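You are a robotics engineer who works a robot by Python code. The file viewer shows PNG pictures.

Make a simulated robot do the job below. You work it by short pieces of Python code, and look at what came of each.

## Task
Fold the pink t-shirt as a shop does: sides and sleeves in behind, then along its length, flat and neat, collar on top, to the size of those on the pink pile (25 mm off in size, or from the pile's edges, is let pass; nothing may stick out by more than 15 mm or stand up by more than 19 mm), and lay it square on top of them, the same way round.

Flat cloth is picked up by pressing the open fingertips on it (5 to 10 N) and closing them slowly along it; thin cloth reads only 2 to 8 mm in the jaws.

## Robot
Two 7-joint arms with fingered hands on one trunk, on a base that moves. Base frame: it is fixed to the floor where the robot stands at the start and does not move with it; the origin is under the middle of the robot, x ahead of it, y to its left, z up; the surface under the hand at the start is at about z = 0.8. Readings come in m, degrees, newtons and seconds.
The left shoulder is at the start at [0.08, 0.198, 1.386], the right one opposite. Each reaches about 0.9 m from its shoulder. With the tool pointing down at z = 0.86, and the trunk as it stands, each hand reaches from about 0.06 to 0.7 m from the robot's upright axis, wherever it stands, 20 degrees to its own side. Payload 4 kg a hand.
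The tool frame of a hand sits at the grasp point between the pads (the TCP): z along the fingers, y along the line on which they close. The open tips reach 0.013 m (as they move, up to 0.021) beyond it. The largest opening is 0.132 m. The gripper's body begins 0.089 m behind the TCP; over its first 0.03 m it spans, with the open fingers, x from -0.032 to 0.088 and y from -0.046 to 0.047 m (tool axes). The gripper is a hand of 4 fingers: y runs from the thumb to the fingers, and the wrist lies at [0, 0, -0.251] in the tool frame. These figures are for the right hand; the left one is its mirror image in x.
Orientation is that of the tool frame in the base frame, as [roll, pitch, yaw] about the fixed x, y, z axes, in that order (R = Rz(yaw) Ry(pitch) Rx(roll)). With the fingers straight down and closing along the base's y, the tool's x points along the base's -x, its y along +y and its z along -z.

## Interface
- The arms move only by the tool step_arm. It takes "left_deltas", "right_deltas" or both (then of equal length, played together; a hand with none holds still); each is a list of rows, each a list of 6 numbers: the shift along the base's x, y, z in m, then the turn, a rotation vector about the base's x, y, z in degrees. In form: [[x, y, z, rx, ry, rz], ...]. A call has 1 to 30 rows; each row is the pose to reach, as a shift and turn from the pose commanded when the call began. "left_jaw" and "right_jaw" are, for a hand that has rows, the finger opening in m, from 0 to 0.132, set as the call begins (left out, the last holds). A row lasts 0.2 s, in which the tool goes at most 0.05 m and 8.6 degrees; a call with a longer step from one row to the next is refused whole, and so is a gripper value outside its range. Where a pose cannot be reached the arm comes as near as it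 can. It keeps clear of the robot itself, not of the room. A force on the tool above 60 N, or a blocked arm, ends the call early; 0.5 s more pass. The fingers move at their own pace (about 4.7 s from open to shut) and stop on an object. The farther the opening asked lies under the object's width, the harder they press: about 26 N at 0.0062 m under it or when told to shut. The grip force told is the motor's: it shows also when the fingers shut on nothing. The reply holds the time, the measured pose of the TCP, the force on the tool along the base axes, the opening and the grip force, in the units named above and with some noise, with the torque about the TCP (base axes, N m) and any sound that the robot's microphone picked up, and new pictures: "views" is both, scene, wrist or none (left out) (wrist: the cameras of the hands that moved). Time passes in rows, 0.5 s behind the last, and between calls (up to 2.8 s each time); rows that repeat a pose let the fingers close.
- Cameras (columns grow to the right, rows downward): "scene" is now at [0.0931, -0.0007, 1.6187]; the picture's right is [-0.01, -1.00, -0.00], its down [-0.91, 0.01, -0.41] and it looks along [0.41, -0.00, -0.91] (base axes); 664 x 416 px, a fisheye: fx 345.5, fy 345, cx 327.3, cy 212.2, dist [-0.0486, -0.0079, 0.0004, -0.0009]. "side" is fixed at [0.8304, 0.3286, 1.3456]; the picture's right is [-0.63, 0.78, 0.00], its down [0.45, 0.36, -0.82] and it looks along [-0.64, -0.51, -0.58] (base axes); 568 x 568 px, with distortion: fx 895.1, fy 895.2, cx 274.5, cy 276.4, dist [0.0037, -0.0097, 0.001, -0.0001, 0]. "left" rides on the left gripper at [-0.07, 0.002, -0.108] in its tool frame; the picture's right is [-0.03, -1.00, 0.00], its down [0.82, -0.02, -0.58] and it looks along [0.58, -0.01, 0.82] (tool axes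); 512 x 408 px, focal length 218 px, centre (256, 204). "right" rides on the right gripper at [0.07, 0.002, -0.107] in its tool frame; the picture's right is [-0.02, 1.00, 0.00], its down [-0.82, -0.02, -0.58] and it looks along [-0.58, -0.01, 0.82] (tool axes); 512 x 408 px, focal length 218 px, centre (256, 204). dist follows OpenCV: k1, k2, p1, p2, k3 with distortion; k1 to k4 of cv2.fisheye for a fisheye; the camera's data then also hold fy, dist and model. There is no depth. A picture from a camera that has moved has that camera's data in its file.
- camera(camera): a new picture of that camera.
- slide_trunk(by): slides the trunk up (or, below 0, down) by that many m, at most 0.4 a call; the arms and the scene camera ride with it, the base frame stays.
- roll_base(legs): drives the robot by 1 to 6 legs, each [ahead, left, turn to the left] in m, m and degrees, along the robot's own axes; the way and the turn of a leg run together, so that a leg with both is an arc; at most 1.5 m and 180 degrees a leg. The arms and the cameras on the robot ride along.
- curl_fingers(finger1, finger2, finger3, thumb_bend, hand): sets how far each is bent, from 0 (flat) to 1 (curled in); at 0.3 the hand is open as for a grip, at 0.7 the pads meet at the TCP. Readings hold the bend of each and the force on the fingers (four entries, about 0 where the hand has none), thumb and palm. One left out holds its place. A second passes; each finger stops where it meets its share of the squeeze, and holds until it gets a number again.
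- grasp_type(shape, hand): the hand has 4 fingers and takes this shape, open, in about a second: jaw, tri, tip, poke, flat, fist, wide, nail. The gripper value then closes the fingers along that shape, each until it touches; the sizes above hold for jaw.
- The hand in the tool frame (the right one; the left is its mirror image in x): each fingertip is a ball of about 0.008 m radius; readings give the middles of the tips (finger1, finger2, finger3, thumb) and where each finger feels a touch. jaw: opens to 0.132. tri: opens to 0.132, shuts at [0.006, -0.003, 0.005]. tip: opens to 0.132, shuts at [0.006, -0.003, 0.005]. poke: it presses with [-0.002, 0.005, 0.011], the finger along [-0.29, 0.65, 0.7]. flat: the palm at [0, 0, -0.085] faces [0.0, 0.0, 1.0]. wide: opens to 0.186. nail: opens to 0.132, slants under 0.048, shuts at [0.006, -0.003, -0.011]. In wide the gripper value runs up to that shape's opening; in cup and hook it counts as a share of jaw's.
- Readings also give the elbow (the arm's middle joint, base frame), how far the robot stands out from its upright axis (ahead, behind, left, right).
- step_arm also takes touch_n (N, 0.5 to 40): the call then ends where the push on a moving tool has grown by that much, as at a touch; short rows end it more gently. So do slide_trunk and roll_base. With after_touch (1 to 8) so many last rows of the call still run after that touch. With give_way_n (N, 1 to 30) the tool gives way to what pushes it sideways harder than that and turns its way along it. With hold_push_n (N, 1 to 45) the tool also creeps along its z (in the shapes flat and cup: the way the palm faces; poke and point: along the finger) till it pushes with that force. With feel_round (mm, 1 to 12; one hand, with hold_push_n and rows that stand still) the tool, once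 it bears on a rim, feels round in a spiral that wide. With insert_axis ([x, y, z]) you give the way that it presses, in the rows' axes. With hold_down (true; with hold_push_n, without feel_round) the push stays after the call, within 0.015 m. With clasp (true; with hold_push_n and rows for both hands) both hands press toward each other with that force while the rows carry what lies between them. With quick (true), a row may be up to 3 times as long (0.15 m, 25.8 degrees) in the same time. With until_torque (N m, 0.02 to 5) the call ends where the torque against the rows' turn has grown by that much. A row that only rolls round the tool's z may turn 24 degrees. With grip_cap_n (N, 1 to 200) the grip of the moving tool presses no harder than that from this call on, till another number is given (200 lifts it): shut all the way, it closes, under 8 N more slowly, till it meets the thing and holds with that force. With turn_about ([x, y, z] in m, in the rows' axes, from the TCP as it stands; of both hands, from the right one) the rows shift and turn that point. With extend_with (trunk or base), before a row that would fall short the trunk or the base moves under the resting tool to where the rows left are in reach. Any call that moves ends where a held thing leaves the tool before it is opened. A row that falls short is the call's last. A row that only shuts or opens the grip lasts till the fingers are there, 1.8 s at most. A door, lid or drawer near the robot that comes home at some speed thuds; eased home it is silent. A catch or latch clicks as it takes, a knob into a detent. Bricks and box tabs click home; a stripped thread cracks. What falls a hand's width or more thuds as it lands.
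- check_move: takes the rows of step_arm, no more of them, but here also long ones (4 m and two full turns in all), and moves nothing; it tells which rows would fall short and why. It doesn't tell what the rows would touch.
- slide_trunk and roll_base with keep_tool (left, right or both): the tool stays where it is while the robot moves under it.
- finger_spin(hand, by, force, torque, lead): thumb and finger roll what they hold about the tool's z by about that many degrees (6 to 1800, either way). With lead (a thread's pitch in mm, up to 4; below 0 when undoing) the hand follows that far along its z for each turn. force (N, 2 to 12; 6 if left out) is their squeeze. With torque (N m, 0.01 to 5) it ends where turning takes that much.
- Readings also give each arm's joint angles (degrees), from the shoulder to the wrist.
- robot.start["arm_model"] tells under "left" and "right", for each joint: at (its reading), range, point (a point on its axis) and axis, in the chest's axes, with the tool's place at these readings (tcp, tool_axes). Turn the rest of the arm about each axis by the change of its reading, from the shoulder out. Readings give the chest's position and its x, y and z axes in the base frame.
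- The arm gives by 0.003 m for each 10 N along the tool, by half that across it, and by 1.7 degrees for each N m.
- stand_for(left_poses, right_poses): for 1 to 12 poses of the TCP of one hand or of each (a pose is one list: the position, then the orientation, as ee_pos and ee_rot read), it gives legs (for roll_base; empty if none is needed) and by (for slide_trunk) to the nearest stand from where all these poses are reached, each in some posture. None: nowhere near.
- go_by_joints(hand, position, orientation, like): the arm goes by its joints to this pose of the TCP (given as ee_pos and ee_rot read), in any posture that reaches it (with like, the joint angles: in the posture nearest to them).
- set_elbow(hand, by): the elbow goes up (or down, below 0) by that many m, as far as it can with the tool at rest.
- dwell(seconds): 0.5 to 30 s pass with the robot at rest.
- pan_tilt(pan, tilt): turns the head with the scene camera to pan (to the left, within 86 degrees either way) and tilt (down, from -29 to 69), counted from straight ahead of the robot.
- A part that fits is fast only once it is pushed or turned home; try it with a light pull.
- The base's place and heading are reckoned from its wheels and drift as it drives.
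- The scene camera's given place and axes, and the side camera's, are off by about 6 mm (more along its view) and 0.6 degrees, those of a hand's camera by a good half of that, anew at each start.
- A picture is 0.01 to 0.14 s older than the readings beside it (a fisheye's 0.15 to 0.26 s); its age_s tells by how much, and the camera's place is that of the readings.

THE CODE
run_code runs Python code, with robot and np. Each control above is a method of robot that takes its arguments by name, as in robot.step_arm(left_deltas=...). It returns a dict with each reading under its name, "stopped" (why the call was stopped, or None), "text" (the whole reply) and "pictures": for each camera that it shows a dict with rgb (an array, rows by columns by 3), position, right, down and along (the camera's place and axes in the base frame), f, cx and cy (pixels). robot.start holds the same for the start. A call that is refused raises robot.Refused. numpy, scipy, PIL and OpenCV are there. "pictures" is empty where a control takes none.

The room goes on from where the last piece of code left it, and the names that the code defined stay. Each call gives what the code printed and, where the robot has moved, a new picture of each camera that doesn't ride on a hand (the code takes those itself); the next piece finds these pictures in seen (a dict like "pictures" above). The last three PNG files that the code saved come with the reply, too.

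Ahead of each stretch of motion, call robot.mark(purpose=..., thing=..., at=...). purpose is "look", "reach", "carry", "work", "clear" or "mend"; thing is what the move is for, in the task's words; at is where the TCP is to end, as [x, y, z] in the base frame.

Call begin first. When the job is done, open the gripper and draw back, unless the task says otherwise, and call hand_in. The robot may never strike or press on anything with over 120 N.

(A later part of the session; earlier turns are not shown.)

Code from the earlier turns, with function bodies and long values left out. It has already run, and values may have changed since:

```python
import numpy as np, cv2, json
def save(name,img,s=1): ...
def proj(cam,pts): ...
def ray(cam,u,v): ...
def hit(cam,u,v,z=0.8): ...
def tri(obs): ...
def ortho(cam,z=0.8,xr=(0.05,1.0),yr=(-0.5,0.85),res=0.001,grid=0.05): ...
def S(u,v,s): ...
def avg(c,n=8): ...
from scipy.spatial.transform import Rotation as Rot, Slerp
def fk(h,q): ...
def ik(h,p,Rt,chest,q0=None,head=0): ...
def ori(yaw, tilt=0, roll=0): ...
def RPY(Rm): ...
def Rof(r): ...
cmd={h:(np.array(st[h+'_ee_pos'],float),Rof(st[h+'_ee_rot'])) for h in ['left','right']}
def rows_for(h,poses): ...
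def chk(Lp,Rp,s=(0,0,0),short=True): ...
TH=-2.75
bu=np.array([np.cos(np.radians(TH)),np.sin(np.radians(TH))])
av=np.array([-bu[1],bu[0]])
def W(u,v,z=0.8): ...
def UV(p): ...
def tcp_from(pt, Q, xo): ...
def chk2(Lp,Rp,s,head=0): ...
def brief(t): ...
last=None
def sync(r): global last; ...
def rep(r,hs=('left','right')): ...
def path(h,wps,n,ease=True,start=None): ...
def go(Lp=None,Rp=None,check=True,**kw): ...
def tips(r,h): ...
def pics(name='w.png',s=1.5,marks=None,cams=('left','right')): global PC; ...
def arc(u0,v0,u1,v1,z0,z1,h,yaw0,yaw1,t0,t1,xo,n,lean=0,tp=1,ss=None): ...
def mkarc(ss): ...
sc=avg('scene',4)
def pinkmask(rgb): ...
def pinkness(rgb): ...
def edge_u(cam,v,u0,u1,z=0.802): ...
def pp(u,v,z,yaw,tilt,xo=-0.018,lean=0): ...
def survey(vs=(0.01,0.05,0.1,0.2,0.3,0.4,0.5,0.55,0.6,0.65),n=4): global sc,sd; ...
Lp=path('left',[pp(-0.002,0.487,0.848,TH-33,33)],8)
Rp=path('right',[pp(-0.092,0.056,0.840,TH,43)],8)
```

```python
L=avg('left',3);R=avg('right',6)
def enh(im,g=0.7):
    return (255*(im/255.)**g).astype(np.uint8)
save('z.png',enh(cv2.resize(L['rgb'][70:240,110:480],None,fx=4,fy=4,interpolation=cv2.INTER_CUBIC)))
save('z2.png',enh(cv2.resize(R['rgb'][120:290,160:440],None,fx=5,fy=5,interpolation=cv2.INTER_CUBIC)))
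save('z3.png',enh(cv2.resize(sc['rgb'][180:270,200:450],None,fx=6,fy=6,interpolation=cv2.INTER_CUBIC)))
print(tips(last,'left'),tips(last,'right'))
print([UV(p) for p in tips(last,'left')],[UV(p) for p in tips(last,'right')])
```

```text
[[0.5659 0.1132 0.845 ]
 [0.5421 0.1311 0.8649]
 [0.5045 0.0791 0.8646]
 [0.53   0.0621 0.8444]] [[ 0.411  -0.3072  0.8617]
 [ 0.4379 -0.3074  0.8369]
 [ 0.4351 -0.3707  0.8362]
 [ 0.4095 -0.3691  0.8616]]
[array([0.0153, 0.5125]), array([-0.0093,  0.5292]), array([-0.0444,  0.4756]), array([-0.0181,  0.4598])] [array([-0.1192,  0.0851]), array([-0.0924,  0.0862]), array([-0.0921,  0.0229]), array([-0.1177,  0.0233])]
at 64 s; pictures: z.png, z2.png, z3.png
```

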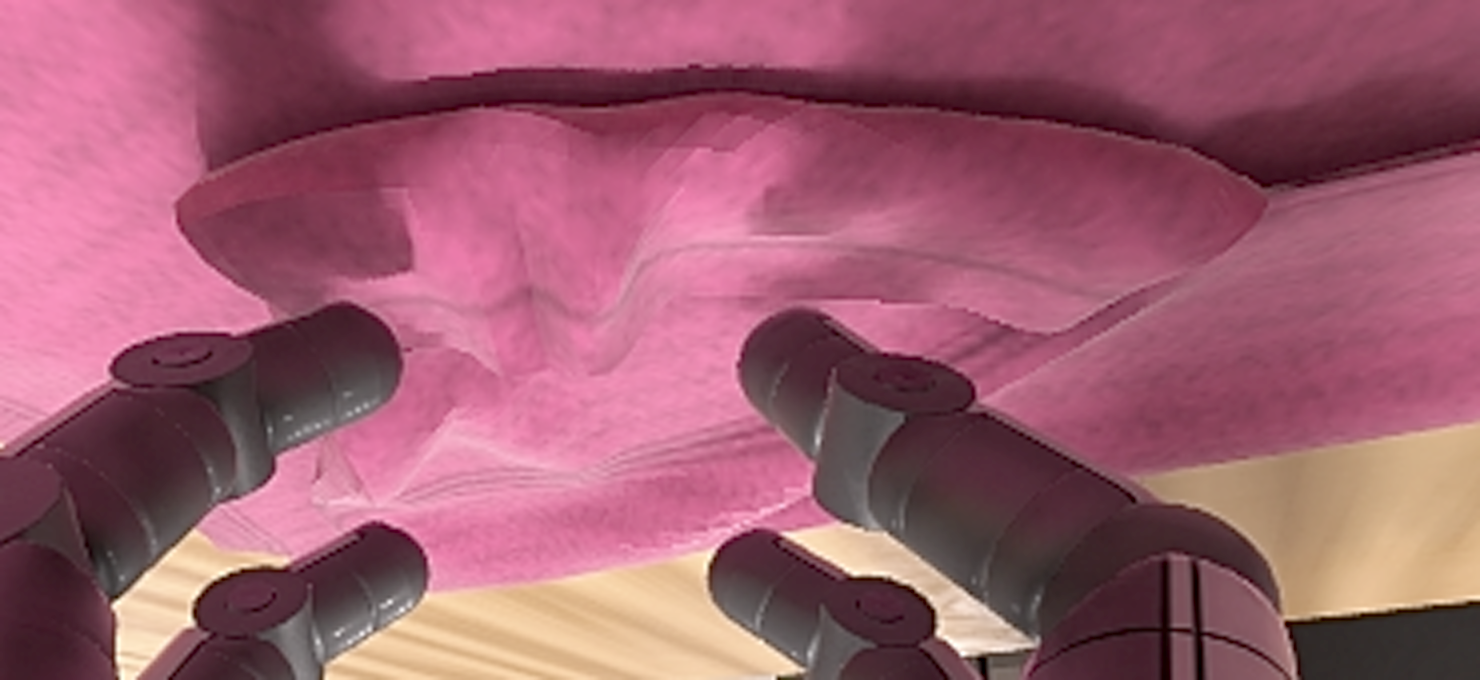

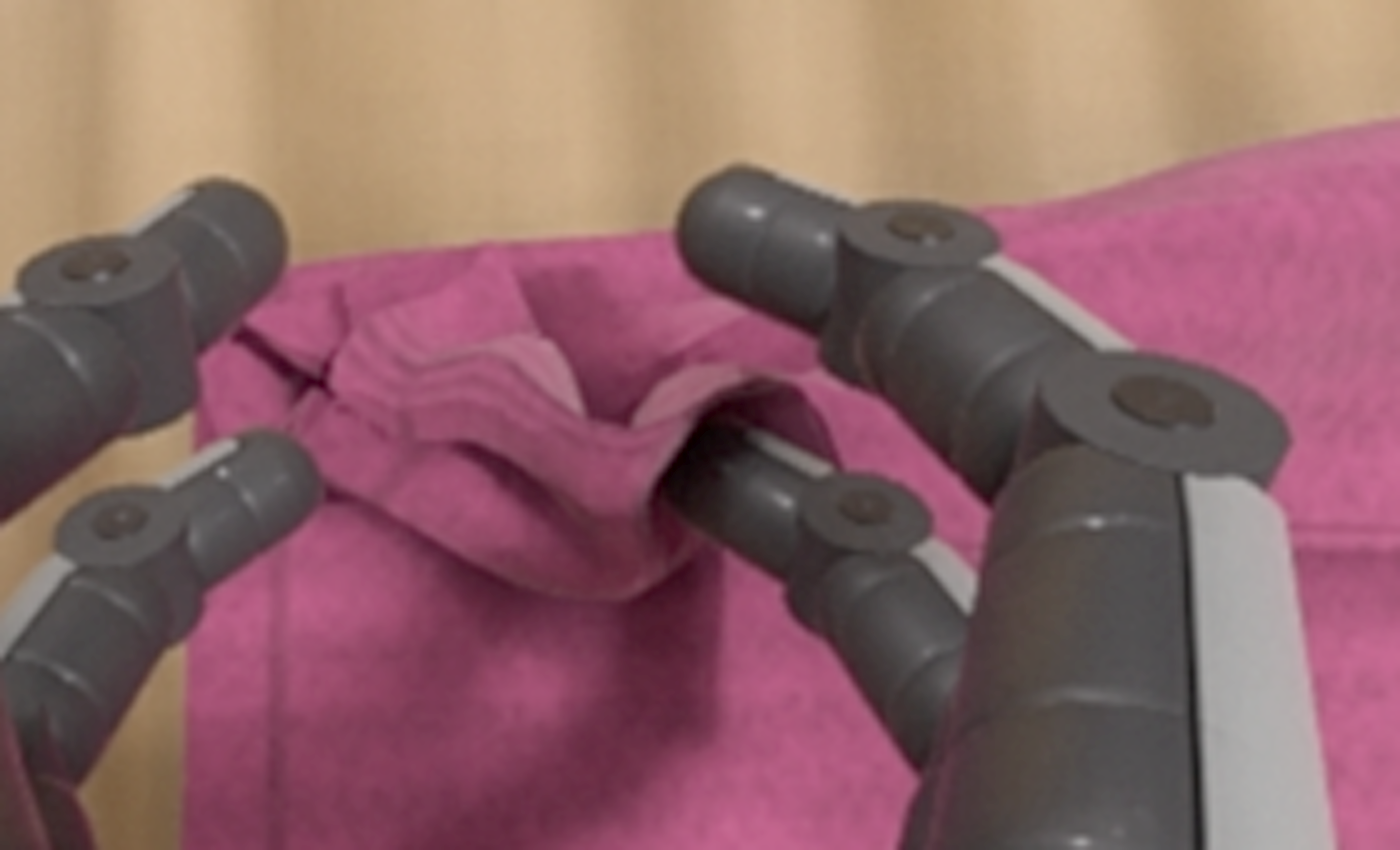

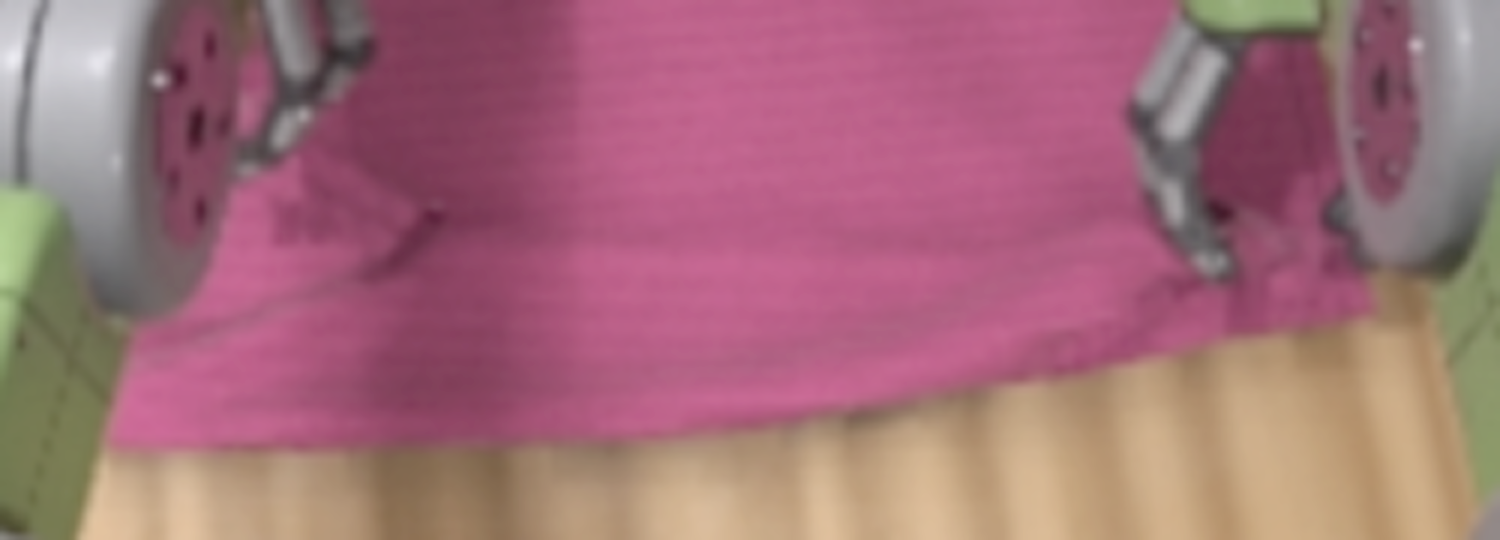

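```python
def Z(u,v,s,x0,y0): return ((u+.5)/s-.5+x0,(v+.5)/s-.5+y0)
for n,(u,v),z in [('edge mid',(800,300),0.815),('edge wr',(560,380),0.81),('low corner',(1050,332),0.81),('apex mid',(740,95),0.81),('apex top end',(178,210),0.81),('apex low end',(1268,200),0.81),('shoulder',(315,495),0.81),('fold top',(290,555),0.805),('collar',(205,540),0.803)]:
    p=hit(L,*Z(u,v,4,110,70),z=z);print(n,p,UV(p))
for n,(u,v),z in [('corner',(490,245),0.825),('kink',(330,385),0.815),('front',(600,600),0.82),('hem edge',(190,500),0.802)]:
    p=hit(R,*Z(u,v,5,160,120),z=z);print(n,p,UV(p))
for u,v in [(435,215),(375,275),(300,150)]:
    p=hit(sc,*Z(u,v,6,200,180),z=0.812);print(p,UV(p))
```

```text
edge mid [0.5071 0.0702 0.815 ] [-0.0414  0.4668]
edge wr [0.5018 0.1267 0.81  ] [-0.0493  0.523 ]
low corner [0.4643 0.0356 0.81  ] [-0.0824  0.4301]
apex mid [0.5485 0.0621 0.81  ] [0.0004 0.4607]
apex top end [0.5786 0.1485 0.81  ] [0.0263 0.5484]
apex low end [0.4849 0.0018 0.81  ] [-0.0602  0.3974]
shoulder [0.4894 0.223  0.81  ] [-0.0664  0.6186]
fold top [0.4515 0.2839 0.805 ] [-0.1072  0.6775]
collar [0.4742 0.3018 0.803 ] [-0.0854  0.6965]
corner [ 0.4025 -0.3356  0.825 ] [-0.1264  0.0564]
kink [ 0.4195 -0.3614  0.815 ] [-0.1082  0.0315]
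front [ 0.4545 -0.3236  0.82  ] [-0.075   0.0708]
hem edge [ 0.4342 -0.3871  0.802 ] [-0.0922  0.0065]
[0.4971 0.009  0.812 ] [-0.0484  0.4052]
[0.4729 0.0365 0.812 ] [-0.0738  0.4315]
[0.5358 0.0665 0.812 ] [-0.0125  0.4644]
at 64 s; pictures: none, as the robot has not moved
```

```python
Lp=path('left',[pp(-0.05,0.498,0.846,TH-30,22),pp(-0.072,0.505,0.828,TH-29,14)],7)
Rp=path('right',[pp(-0.065,0.064,0.842,TH,34),pp(-0.062,0.062,0.868,TH,22)],7)
robot.mark(purpose='mend',thing='curled cuff and hem corner of the pink t-shirt',at=Lp[-1][0].tolist())
r=go(Lp,Rp,left_jaw=0.066)
pics()
```

```text
t 65.7 stopped None base [0.039, -0.0686, -7.0] chest [0.0431, -0.0723, 1.3851]
  left [0.4634, 0.118, 0.8344] [179.8, -14.7, 148.1] F [-1.1, 0.1, -0.2] w 0.0658 g 0.1 ff [0.1, 0.0, 0.1, 0.1, 0.1, 0.1] q [2.5, -24.9, 67.8, 43.3, 130.4, 123.0, -160.3]
  right [0.4525, -0.3334, 0.8762] [-179.7, -22.6, 176.8] F [-0.2, -0.1, -1.3] w 0.047 g 0.1 ff [0.0, 0.1, 0.0, 0.1, 0.0, 0.0] q [0.4, -2.1, 55.8, 36.0, 118.9, 146.6, 26.2]
at 66 s; pictures: scene, side, w.png
```

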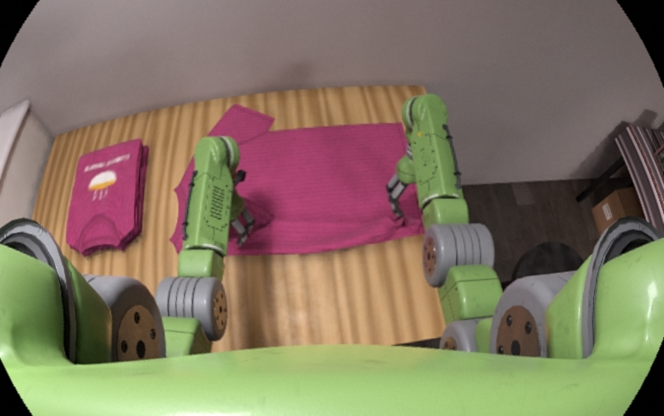

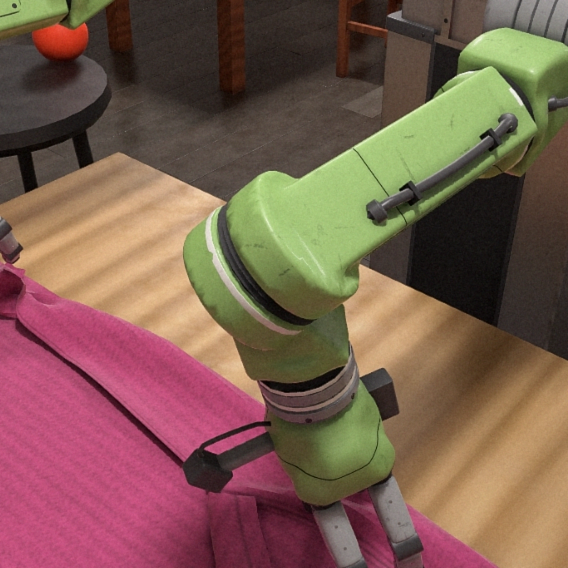

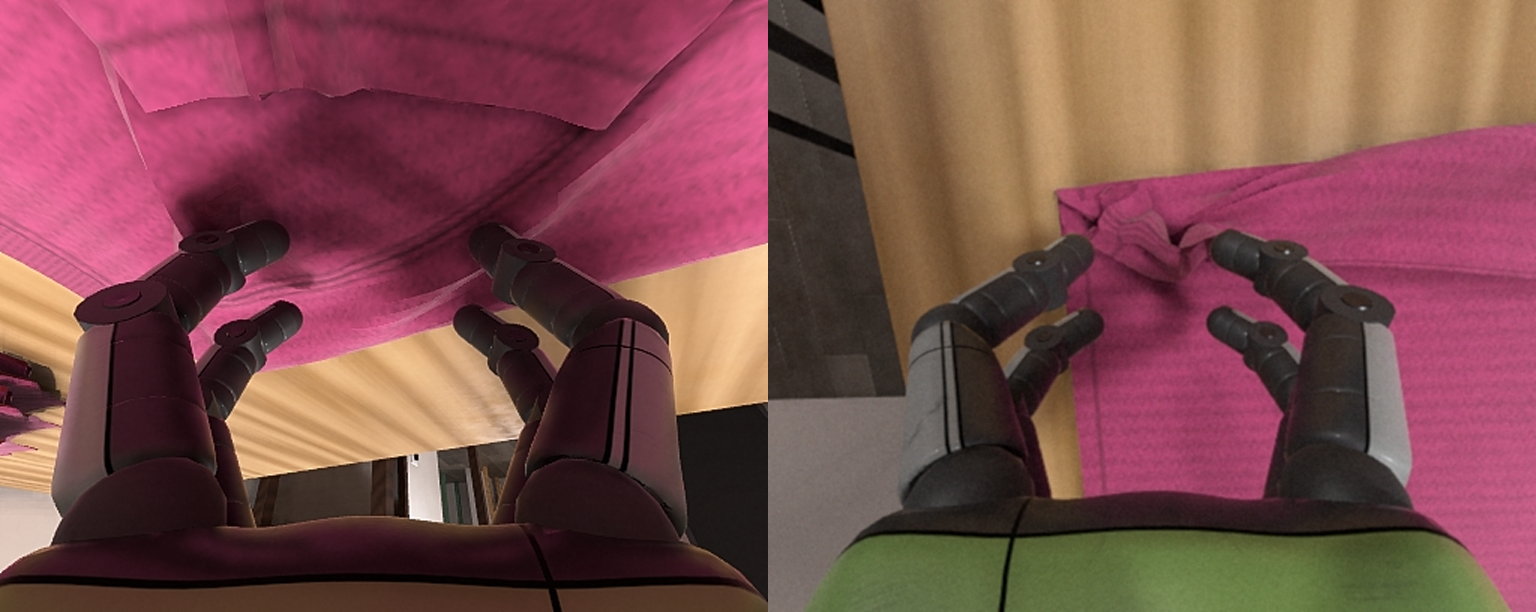

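```python
L2=avg('left',2);R2=avg('right',6);sd=avg('side',3)
save('z2.png',enh(cv2.resize(R2['rgb'][90:240,160:400],None,fx=6,fy=6,interpolation=cv2.INTER_CUBIC)))
save('z3.png',enh(cv2.resize(sd['rgb'][230:400,0:200],None,fx=5,fy=5,interpolation=cv2.INTER_CUBIC)))
p,e=tri([(L,*Z(1050,332,4,110,70)),(L2,*S(602,129,1.5))]);print('low corner',p,UV(p),e)
p,e=tri([(L,*Z(880,299,4,110,70)),(L2,*S(460,96,1.5))]);print('edge',p,UV(p),e)
p=hit(L2,*S(146,112,1.5),z=0.815);print('tip',p,UV(p))
p,e=tri([(R,*Z(490,245,5,160,120)),(R2,*S(1137-768,190,1.5))]);print('hem corner',p,UV(p),e)
p,e=tri([(R,*Z(330,385,5,160,120)),(R2,*S(1096-768,222,1.5))]);print('kink',p,UV(p),e)
p,e=tri([(R,*Z(620,460,5,160,120)),(R2,*S(1180-768,255,1.5))]);print('pleat',p,UV(p),e)
```

```text
low corner [0.4775 0.0348 0.818 ] [-0.0692  0.4299] [0.00021355832142397305, 0.00021355832142391982]
edge [0.5044 0.0627 0.8166] [-0.0436  0.4591] [0.0053217046653788996, 0.005321704665378947]
tip [0.5489 0.1498 0.815 ] [-0.0034  0.5482]
hem corner [ 0.4114 -0.336   0.8535] [-0.1175  0.0564] [0.0002566118752192794, 0.0002566118752193271]
kink [ 0.4222 -0.3594  0.8296] [-0.1055  0.0335] [0.0002478153210315528, 0.00024781532103146045]
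pleat [ 0.4393 -0.3218  0.8613] [-0.0902  0.0719] [0.0018944106002118254, 0.0018944106002117523]
at 66 s; pictures: z2.png, z3.png
```

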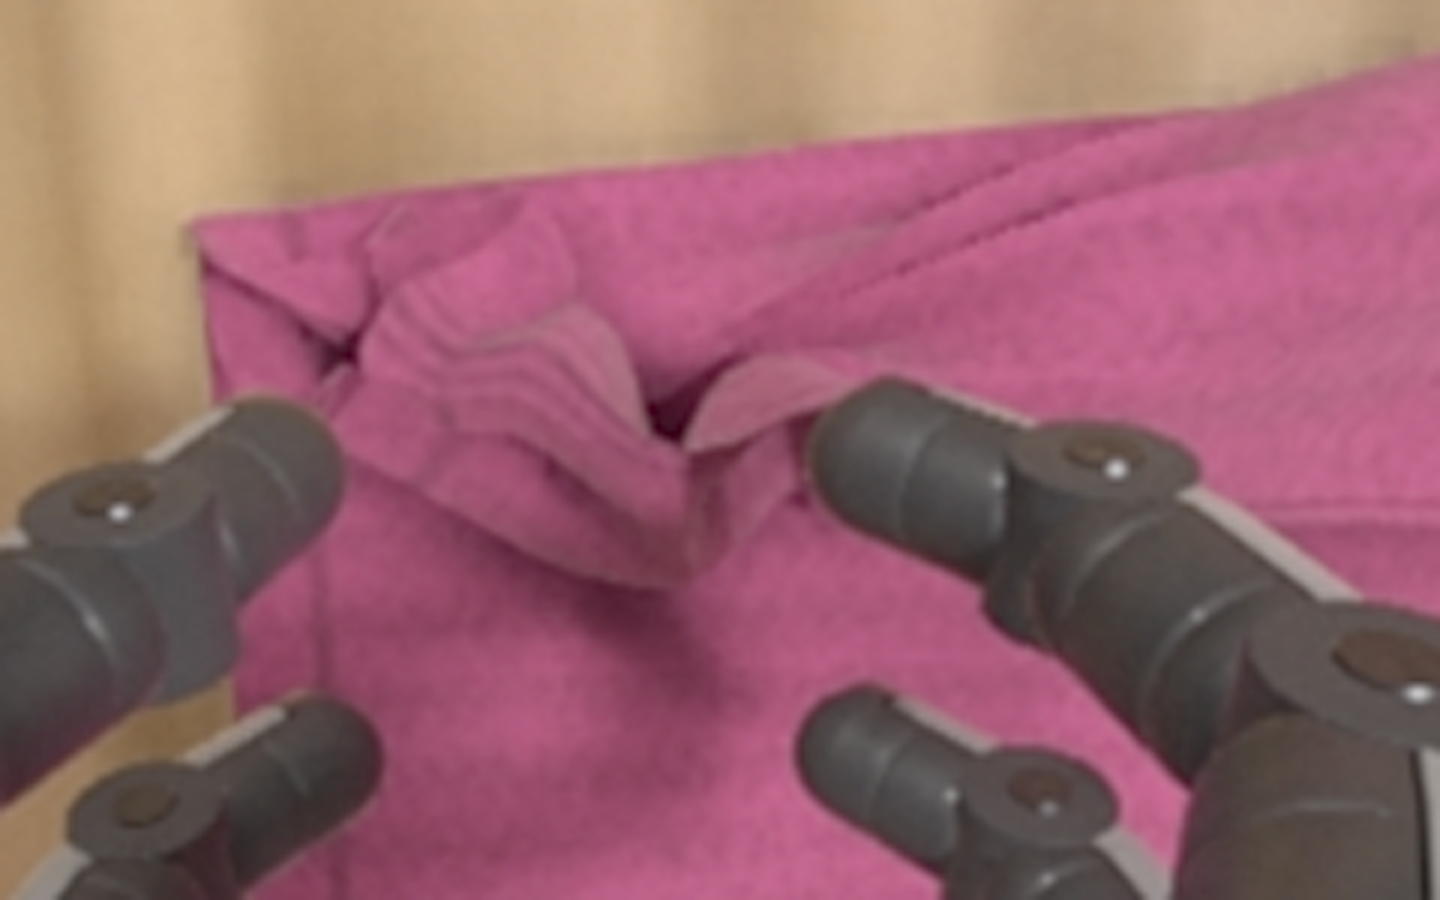

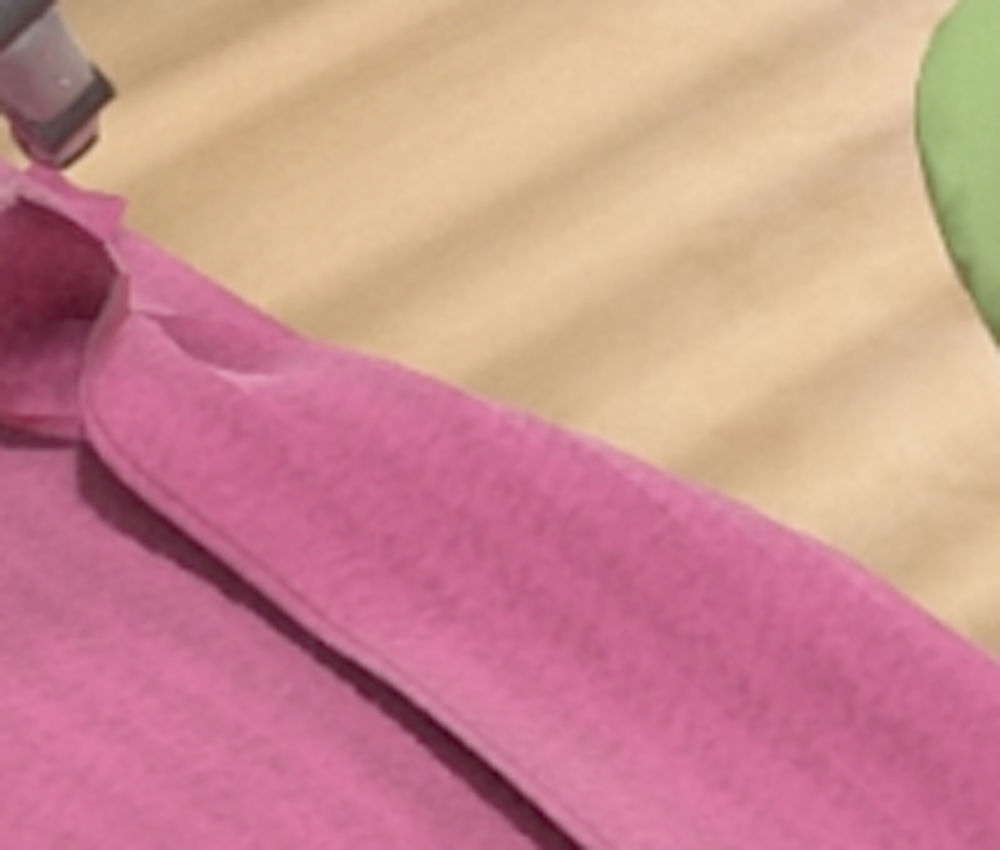

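```python
d=np.array([np.cos(np.radians(-27)),np.sin(np.radians(-27))]);s0=np.array([-0.072,0.505])
Lp=path('left',[pp(*(s0+0.012*d),0.820,TH-28,4),pp(*(s0+0.05*d),0.818,TH-28,0),pp(*(s0+0.11*d),0.8175,TH-28,0),pp(*(s0+0.165*d),0.8175,TH-28,0)],26)
Rp=path('right',[pp(-0.105,0.068,0.878,TH-10,14),pp(-0.142,0.076,0.862,TH-20,6),pp(-0.143,0.077,0.838,TH-22,4)],10)
Rp+=path('right',[pp(-0.105,0.064,0.829,TH-22,2),pp(-0.06,0.046,0.820,TH-22,0),pp(0.005,0.02,0.8175,TH-22,0)],16,start=Rp[-1])
robot.mark(purpose='mend',thing='brush the cuff and hem corner of the pink t-shirt flat',at=Lp[-1][0].tolist())
r=go(Lp,Rp,right_jaw=0.024)
pics()
survey()
```

```text
t 71.4 stopped None base [0.039, -0.0686, -7.0] chest [0.0431, -0.0724, 1.3851]
  left [0.6055, 0.0365, 0.8194] [180.0, -0.5, 149.0] F [-1.8, 1.1, 1.7] w 0.0658 g 0.0 ff [0.0, 0.0, 0.1, 0.0, 0.0, 0.1] q [-2.5, 5.4, 44.7, 34.2, 148.1, 102.2, -143.1]
  right [0.5148, -0.3716, 0.8205] [-179.8, -0.6, 155.1] F [-2.1, 0.6, 1.6] w 0.0232 g 0.1 ff [0.1, 0.1, 0.0, 0.0, 0.0, 0.0] q [5.5, 0.2, 33.9, 57.9, 142.8, 113.1, 65.1]
0.01 near scene -0.0240 side nan | far 0.2734
0.05 near scene -0.0381 side nan | far 0.2709
0.1 near scene -0.0451 side nan | far 0.2689
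0.2 near scene -0.0566 side -0.0140 | far 0.2644
0.3 near scene -0.0536 side nan | far 0.2629
0.4 near scene -0.0361 side -0.0381 | far nan
0.5 near scene -0.0145 side nan | far nan
0.55 near scene nan side nan | far nan
0.6 near scene nan side nan | far 0.2369
0.65 near scene nan side nan | far nan
at 72 s; pictures: scene, side, w.png, o_scene.png
```

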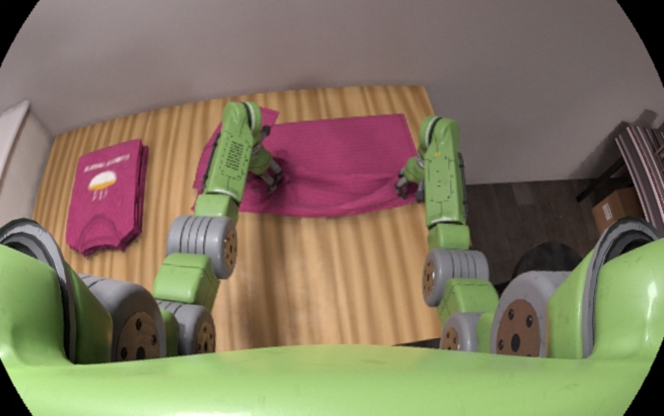

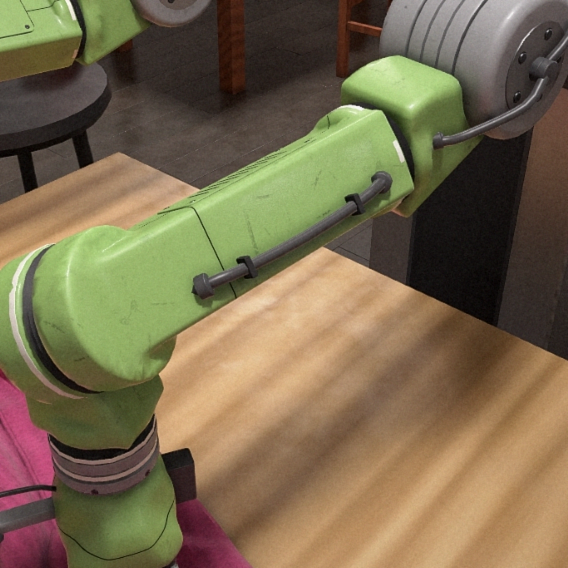

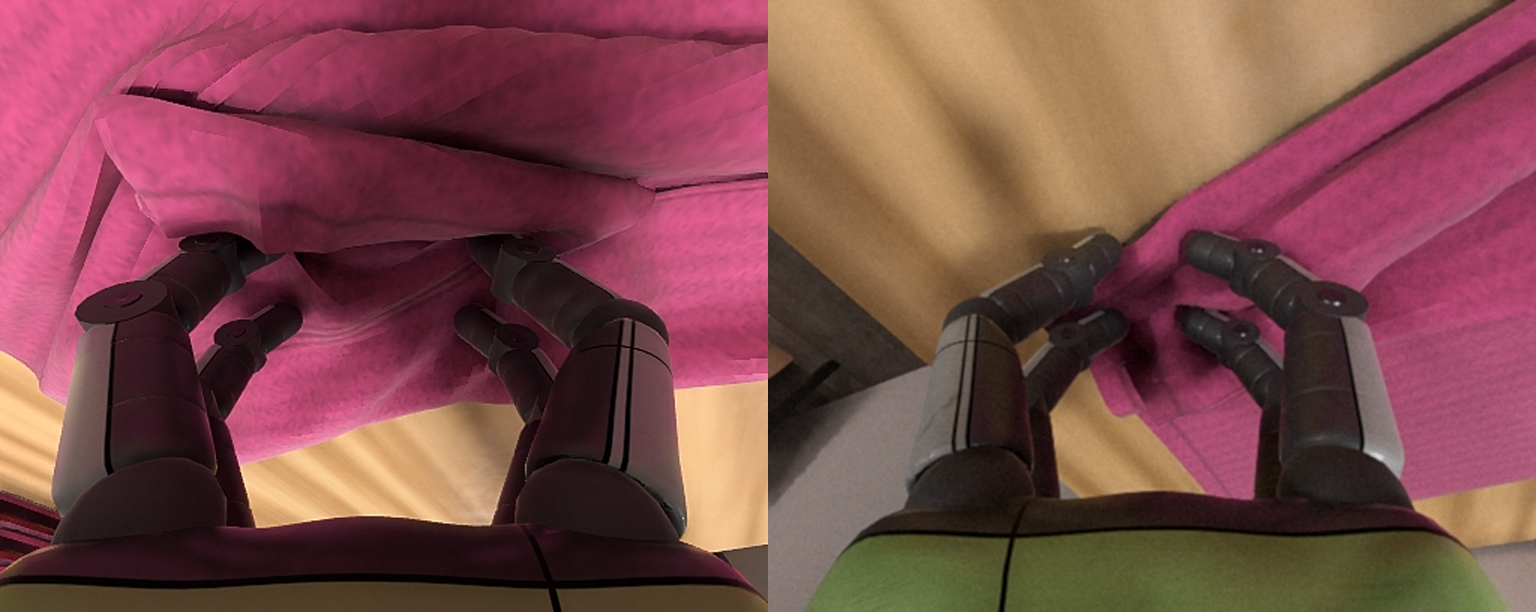

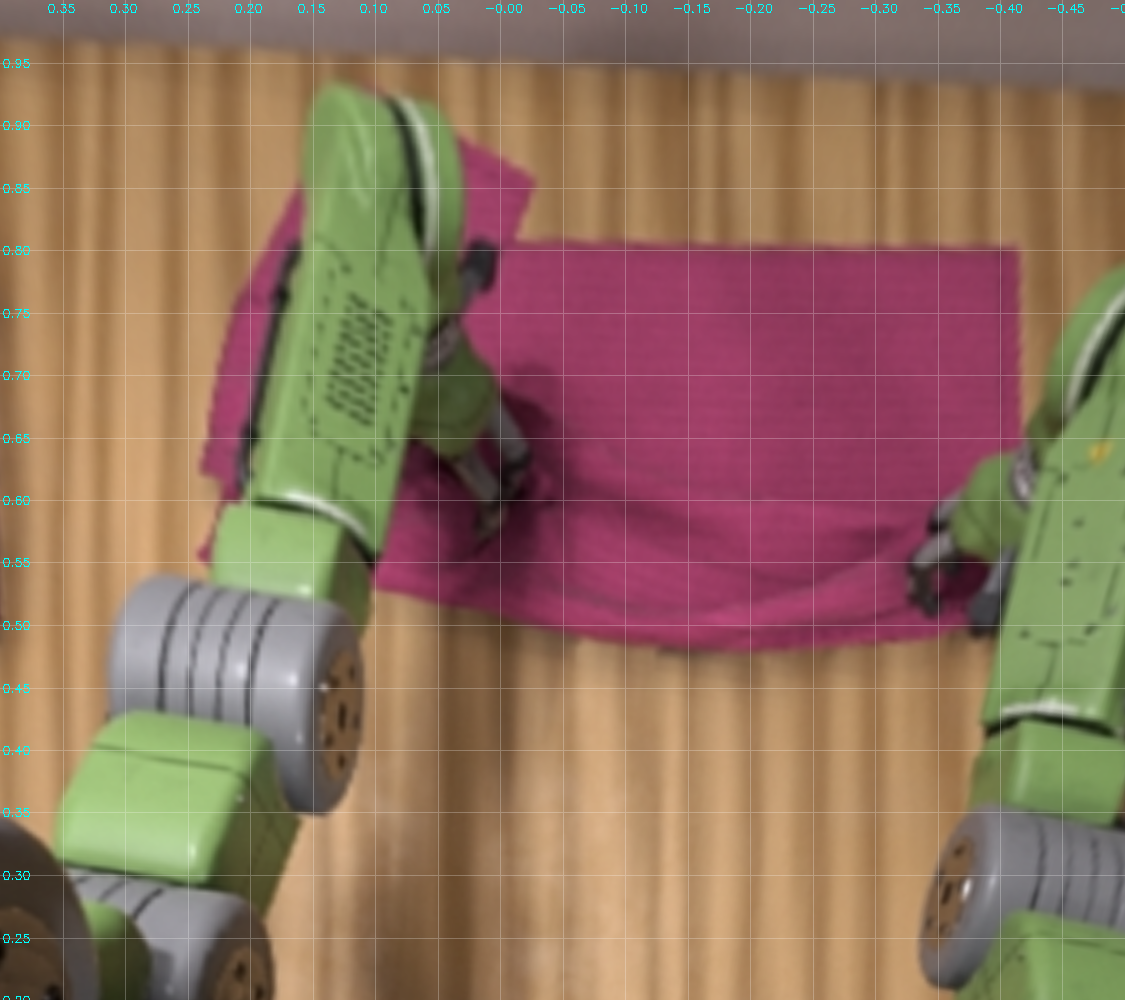

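```python
print(last['clock'],cmd['left'][0],last['left_ee_pos'],cmd['right'][0],last['right_ee_pos'])
print([UV(p) for p in tips(last,'left')],tips(last,'left')[:,2])
print([UV(p) for p in tips(last,'right')],tips(last,'right')[:,2])
sc=avg('scene',8)
save('z3.png',enh(cv2.resize(sc['rgb'][85:235,170:450],None,fx=5,fy=5,interpolation=cv2.INTER_CUBIC)))
pics()
```

```text
71.4 [0.6061 0.0372 0.8225] [0.6055, 0.0365, 0.8194] [ 0.5156 -0.3707  0.8225] [0.5148, -0.3716, 0.8205]
[array([0.0943, 0.4657]), array([0.0624, 0.4821]), array([0.0233, 0.4103]), array([0.0566, 0.3928])] [0.8138 0.8147 0.8145 0.8141]
[array([-0.0221,  0.0505]), array([0.0116, 0.0375]), array([-0.0035,  0.0005]), array([-0.0373,  0.0139])] [0.8163 0.8161 0.8148 0.8157]
at 72 s; pictures: z3.png, w.png
```

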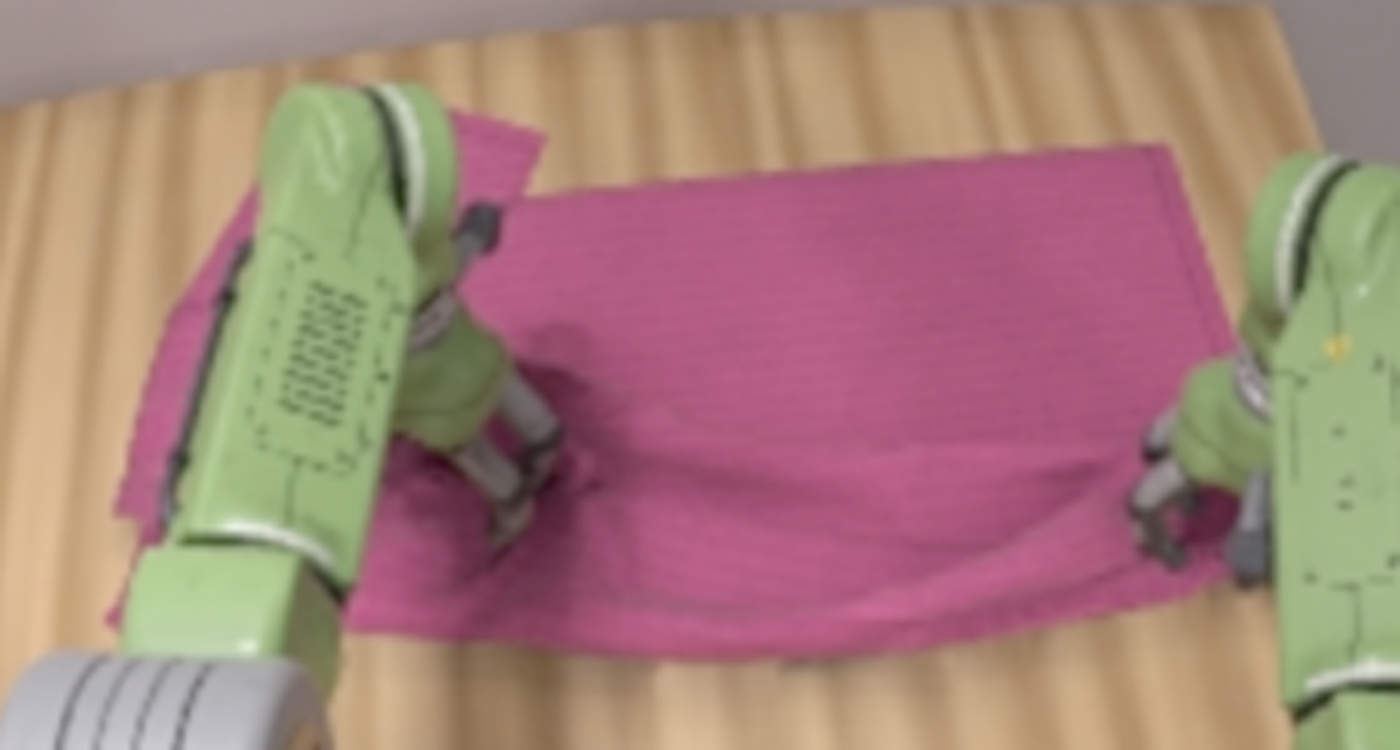

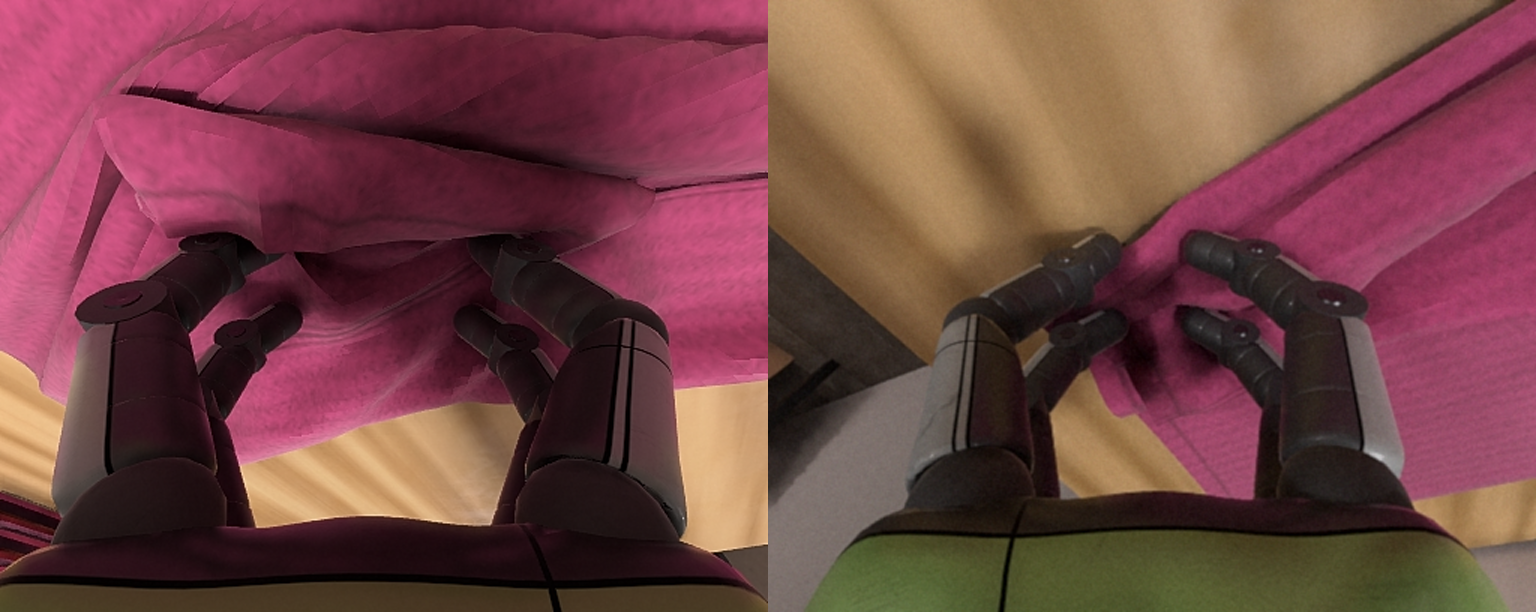

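```python
def rel(h,du,dv,dz=0,dyaw=0):
    p,Q=cmd[h];return (p+np.r_[du*bu+dv*av,dz],Rot.from_euler('z',dyaw,degrees=True).as_matrix()@Q)
sync(last)
Lp=path('left',[rel('left',-0.145,0.068,-0.0007)],16)
Rp=path('right',[rel('right',-0.125,0.03,-0.001)],16)
robot.mark(purpose='mend',thing='pull the bunched pink t-shirt flat',at=Lp[-1][0].tolist())
r=go(Lp,Rp)
pics()
survey()
```

```text
t 75.3 stopped None base [0.039, -0.0686, -7.0] chest [0.0418, -0.0721, 1.3865]
  left [0.464, 0.1112, 0.819] [-179.9, -0.5, 149.0] F [1.5, 1.1, 1.9] w 0.066 g 0.1 ff [0.0, 0.1, 0.0, 0.1, 0.0, 0.0] q [6.4, -35.1, 64.7, 57.7, 146.1, 106.3, -154.1]
  right [0.3921, -0.336, 0.8196] [-179.8, -0.6, 155.1] F [0.4, -0.1, 1.9] w 0.023 g 0.0 ff [0.1, 0.0, 0.0, 0.1, 0.0, 0.0] q [4.0, -26.5, 39.2, 82.4, 140.4, 117.6, 64.2]
0.01 near scene nan side -0.1723 | far 0.2063
0.05 near scene -0.1688 side -0.1653 | far 0.2088
0.1 near scene -0.1553 side -0.1573 | far 0.2113
0.2 near scene -0.1588 side -0.1723 | far 0.2168
0.3 near scene -0.1613 side -0.1668 | far 0.2203
0.4 near scene -0.1518 side -0.2480 | far 0.2905
0.5 near scene -0.1443 side -0.1388 | far nan
0.55 near scene nan side -0.1388 | far nan
0.6 near scene nan side nan | far 0.2394
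0.65 near scene nan side nan | far nan
at 75 s; pictures: scene, side, w.png, o_scene.png
```

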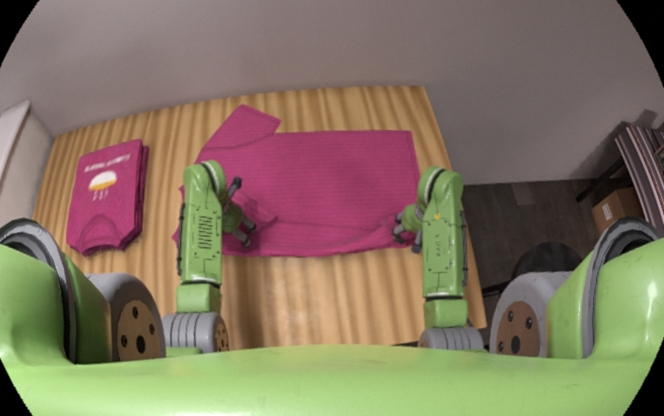

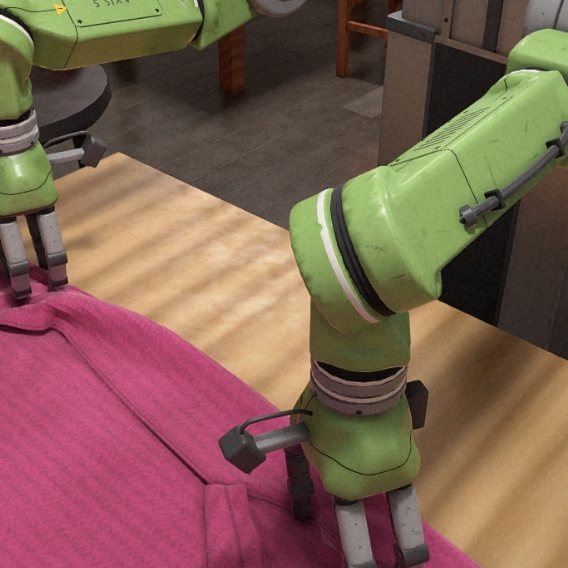

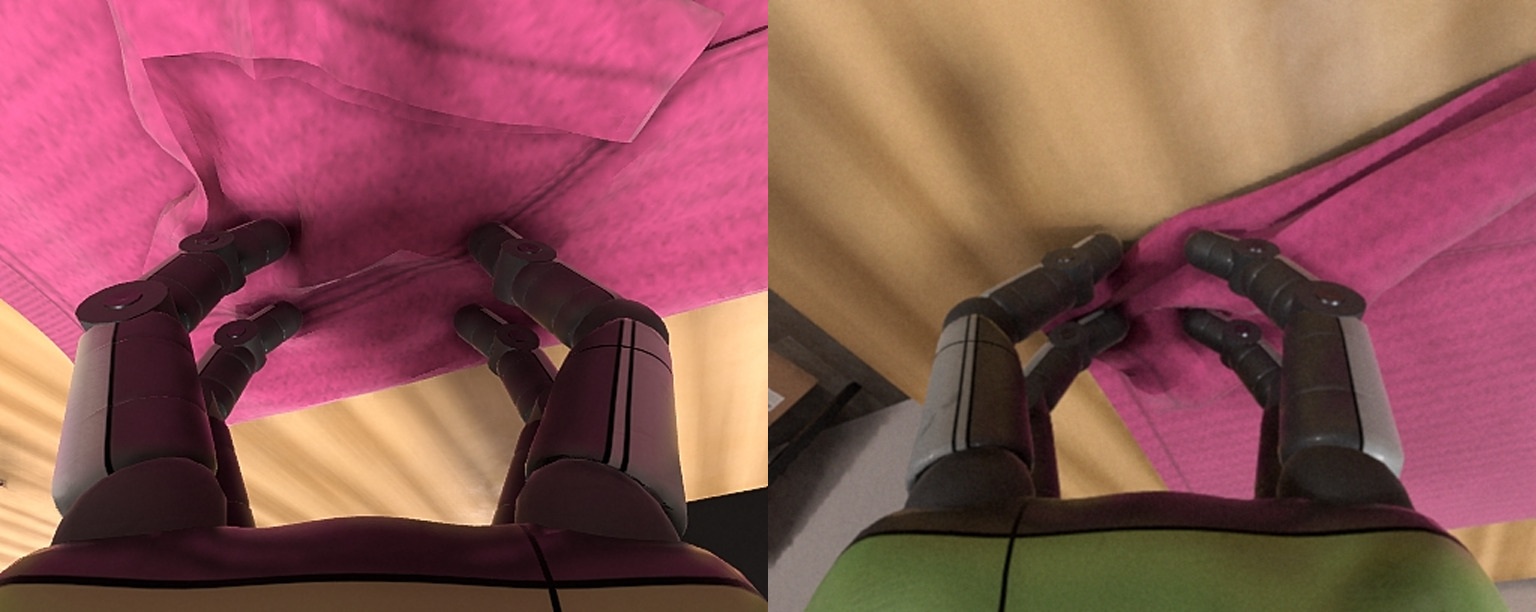

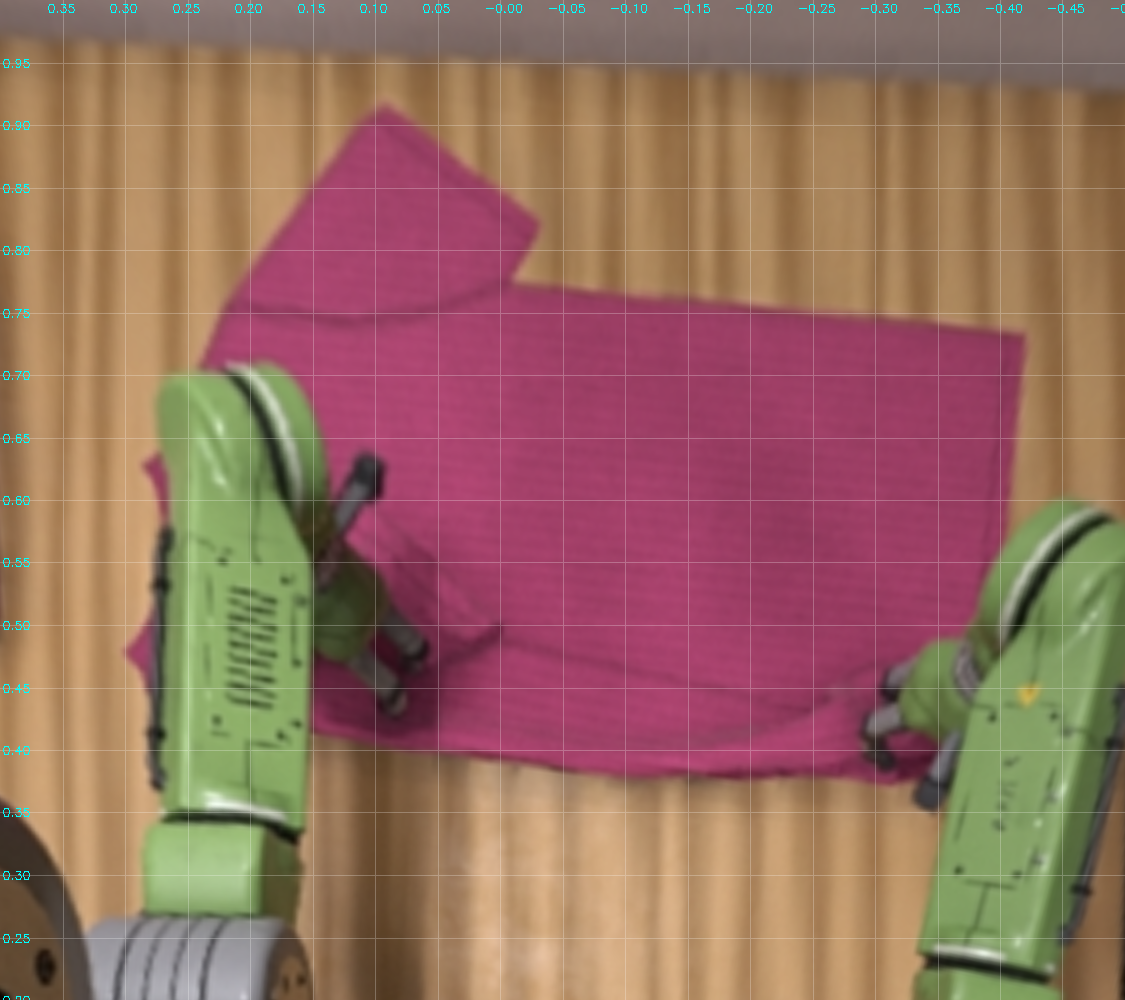

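```python
sync(last)
Lp=path('left',[rel('left',-0.122,0.0,-0.0005)],13)
Rp=path('right',[rel('right',-0.095,0.003,-0.0005)],13)
robot.mark(purpose='work',thing='draw the pink t-shirt nearer',at=Lp[-1][0].tolist())
r=go(Lp,Rp)
pics()
sc=avg('scene',4);save('o_scene.png',ortho(sc,xr=(0.15,0.95),yr=(-0.5,0.4),res=0.0008))
```

```text
t 80.0 stopped stopped in row 13 (right hand): the arm was blocked; the commanded pose is now the measured one base [0.039, -0.0686, -7.0] chest [0.0406, -0.0719, 1.3787]
  left [0.3478, 0.1164, 0.8201] [179.9, -0.3, 148.8] F [-0.3, 1.5, -0.6] w 0.066 g 0.0 ff [0.0, 0.0, 0.1, 0.0, 0.0, 0.1] q [7.5, -55.3, 56.1, 87.7, 145.5, 107.6, -155.9]
  right [0.3004, -0.3286, 0.82] [-179.8, -0.5, 155.2] F [0.8, 0.3, 1.2] w 0.0232 g 0.0 ff [0.0, 0.0, 0.0, 0.1, 0.0, 0.0] q [6.7, -47.5, 45.9, 93.7, 142.7, 113.2, 63.9]
at 80 s; hardest press of base, trunk or arm so far: 45 N; pictures: scene, side, w.png, o_scene.png
```

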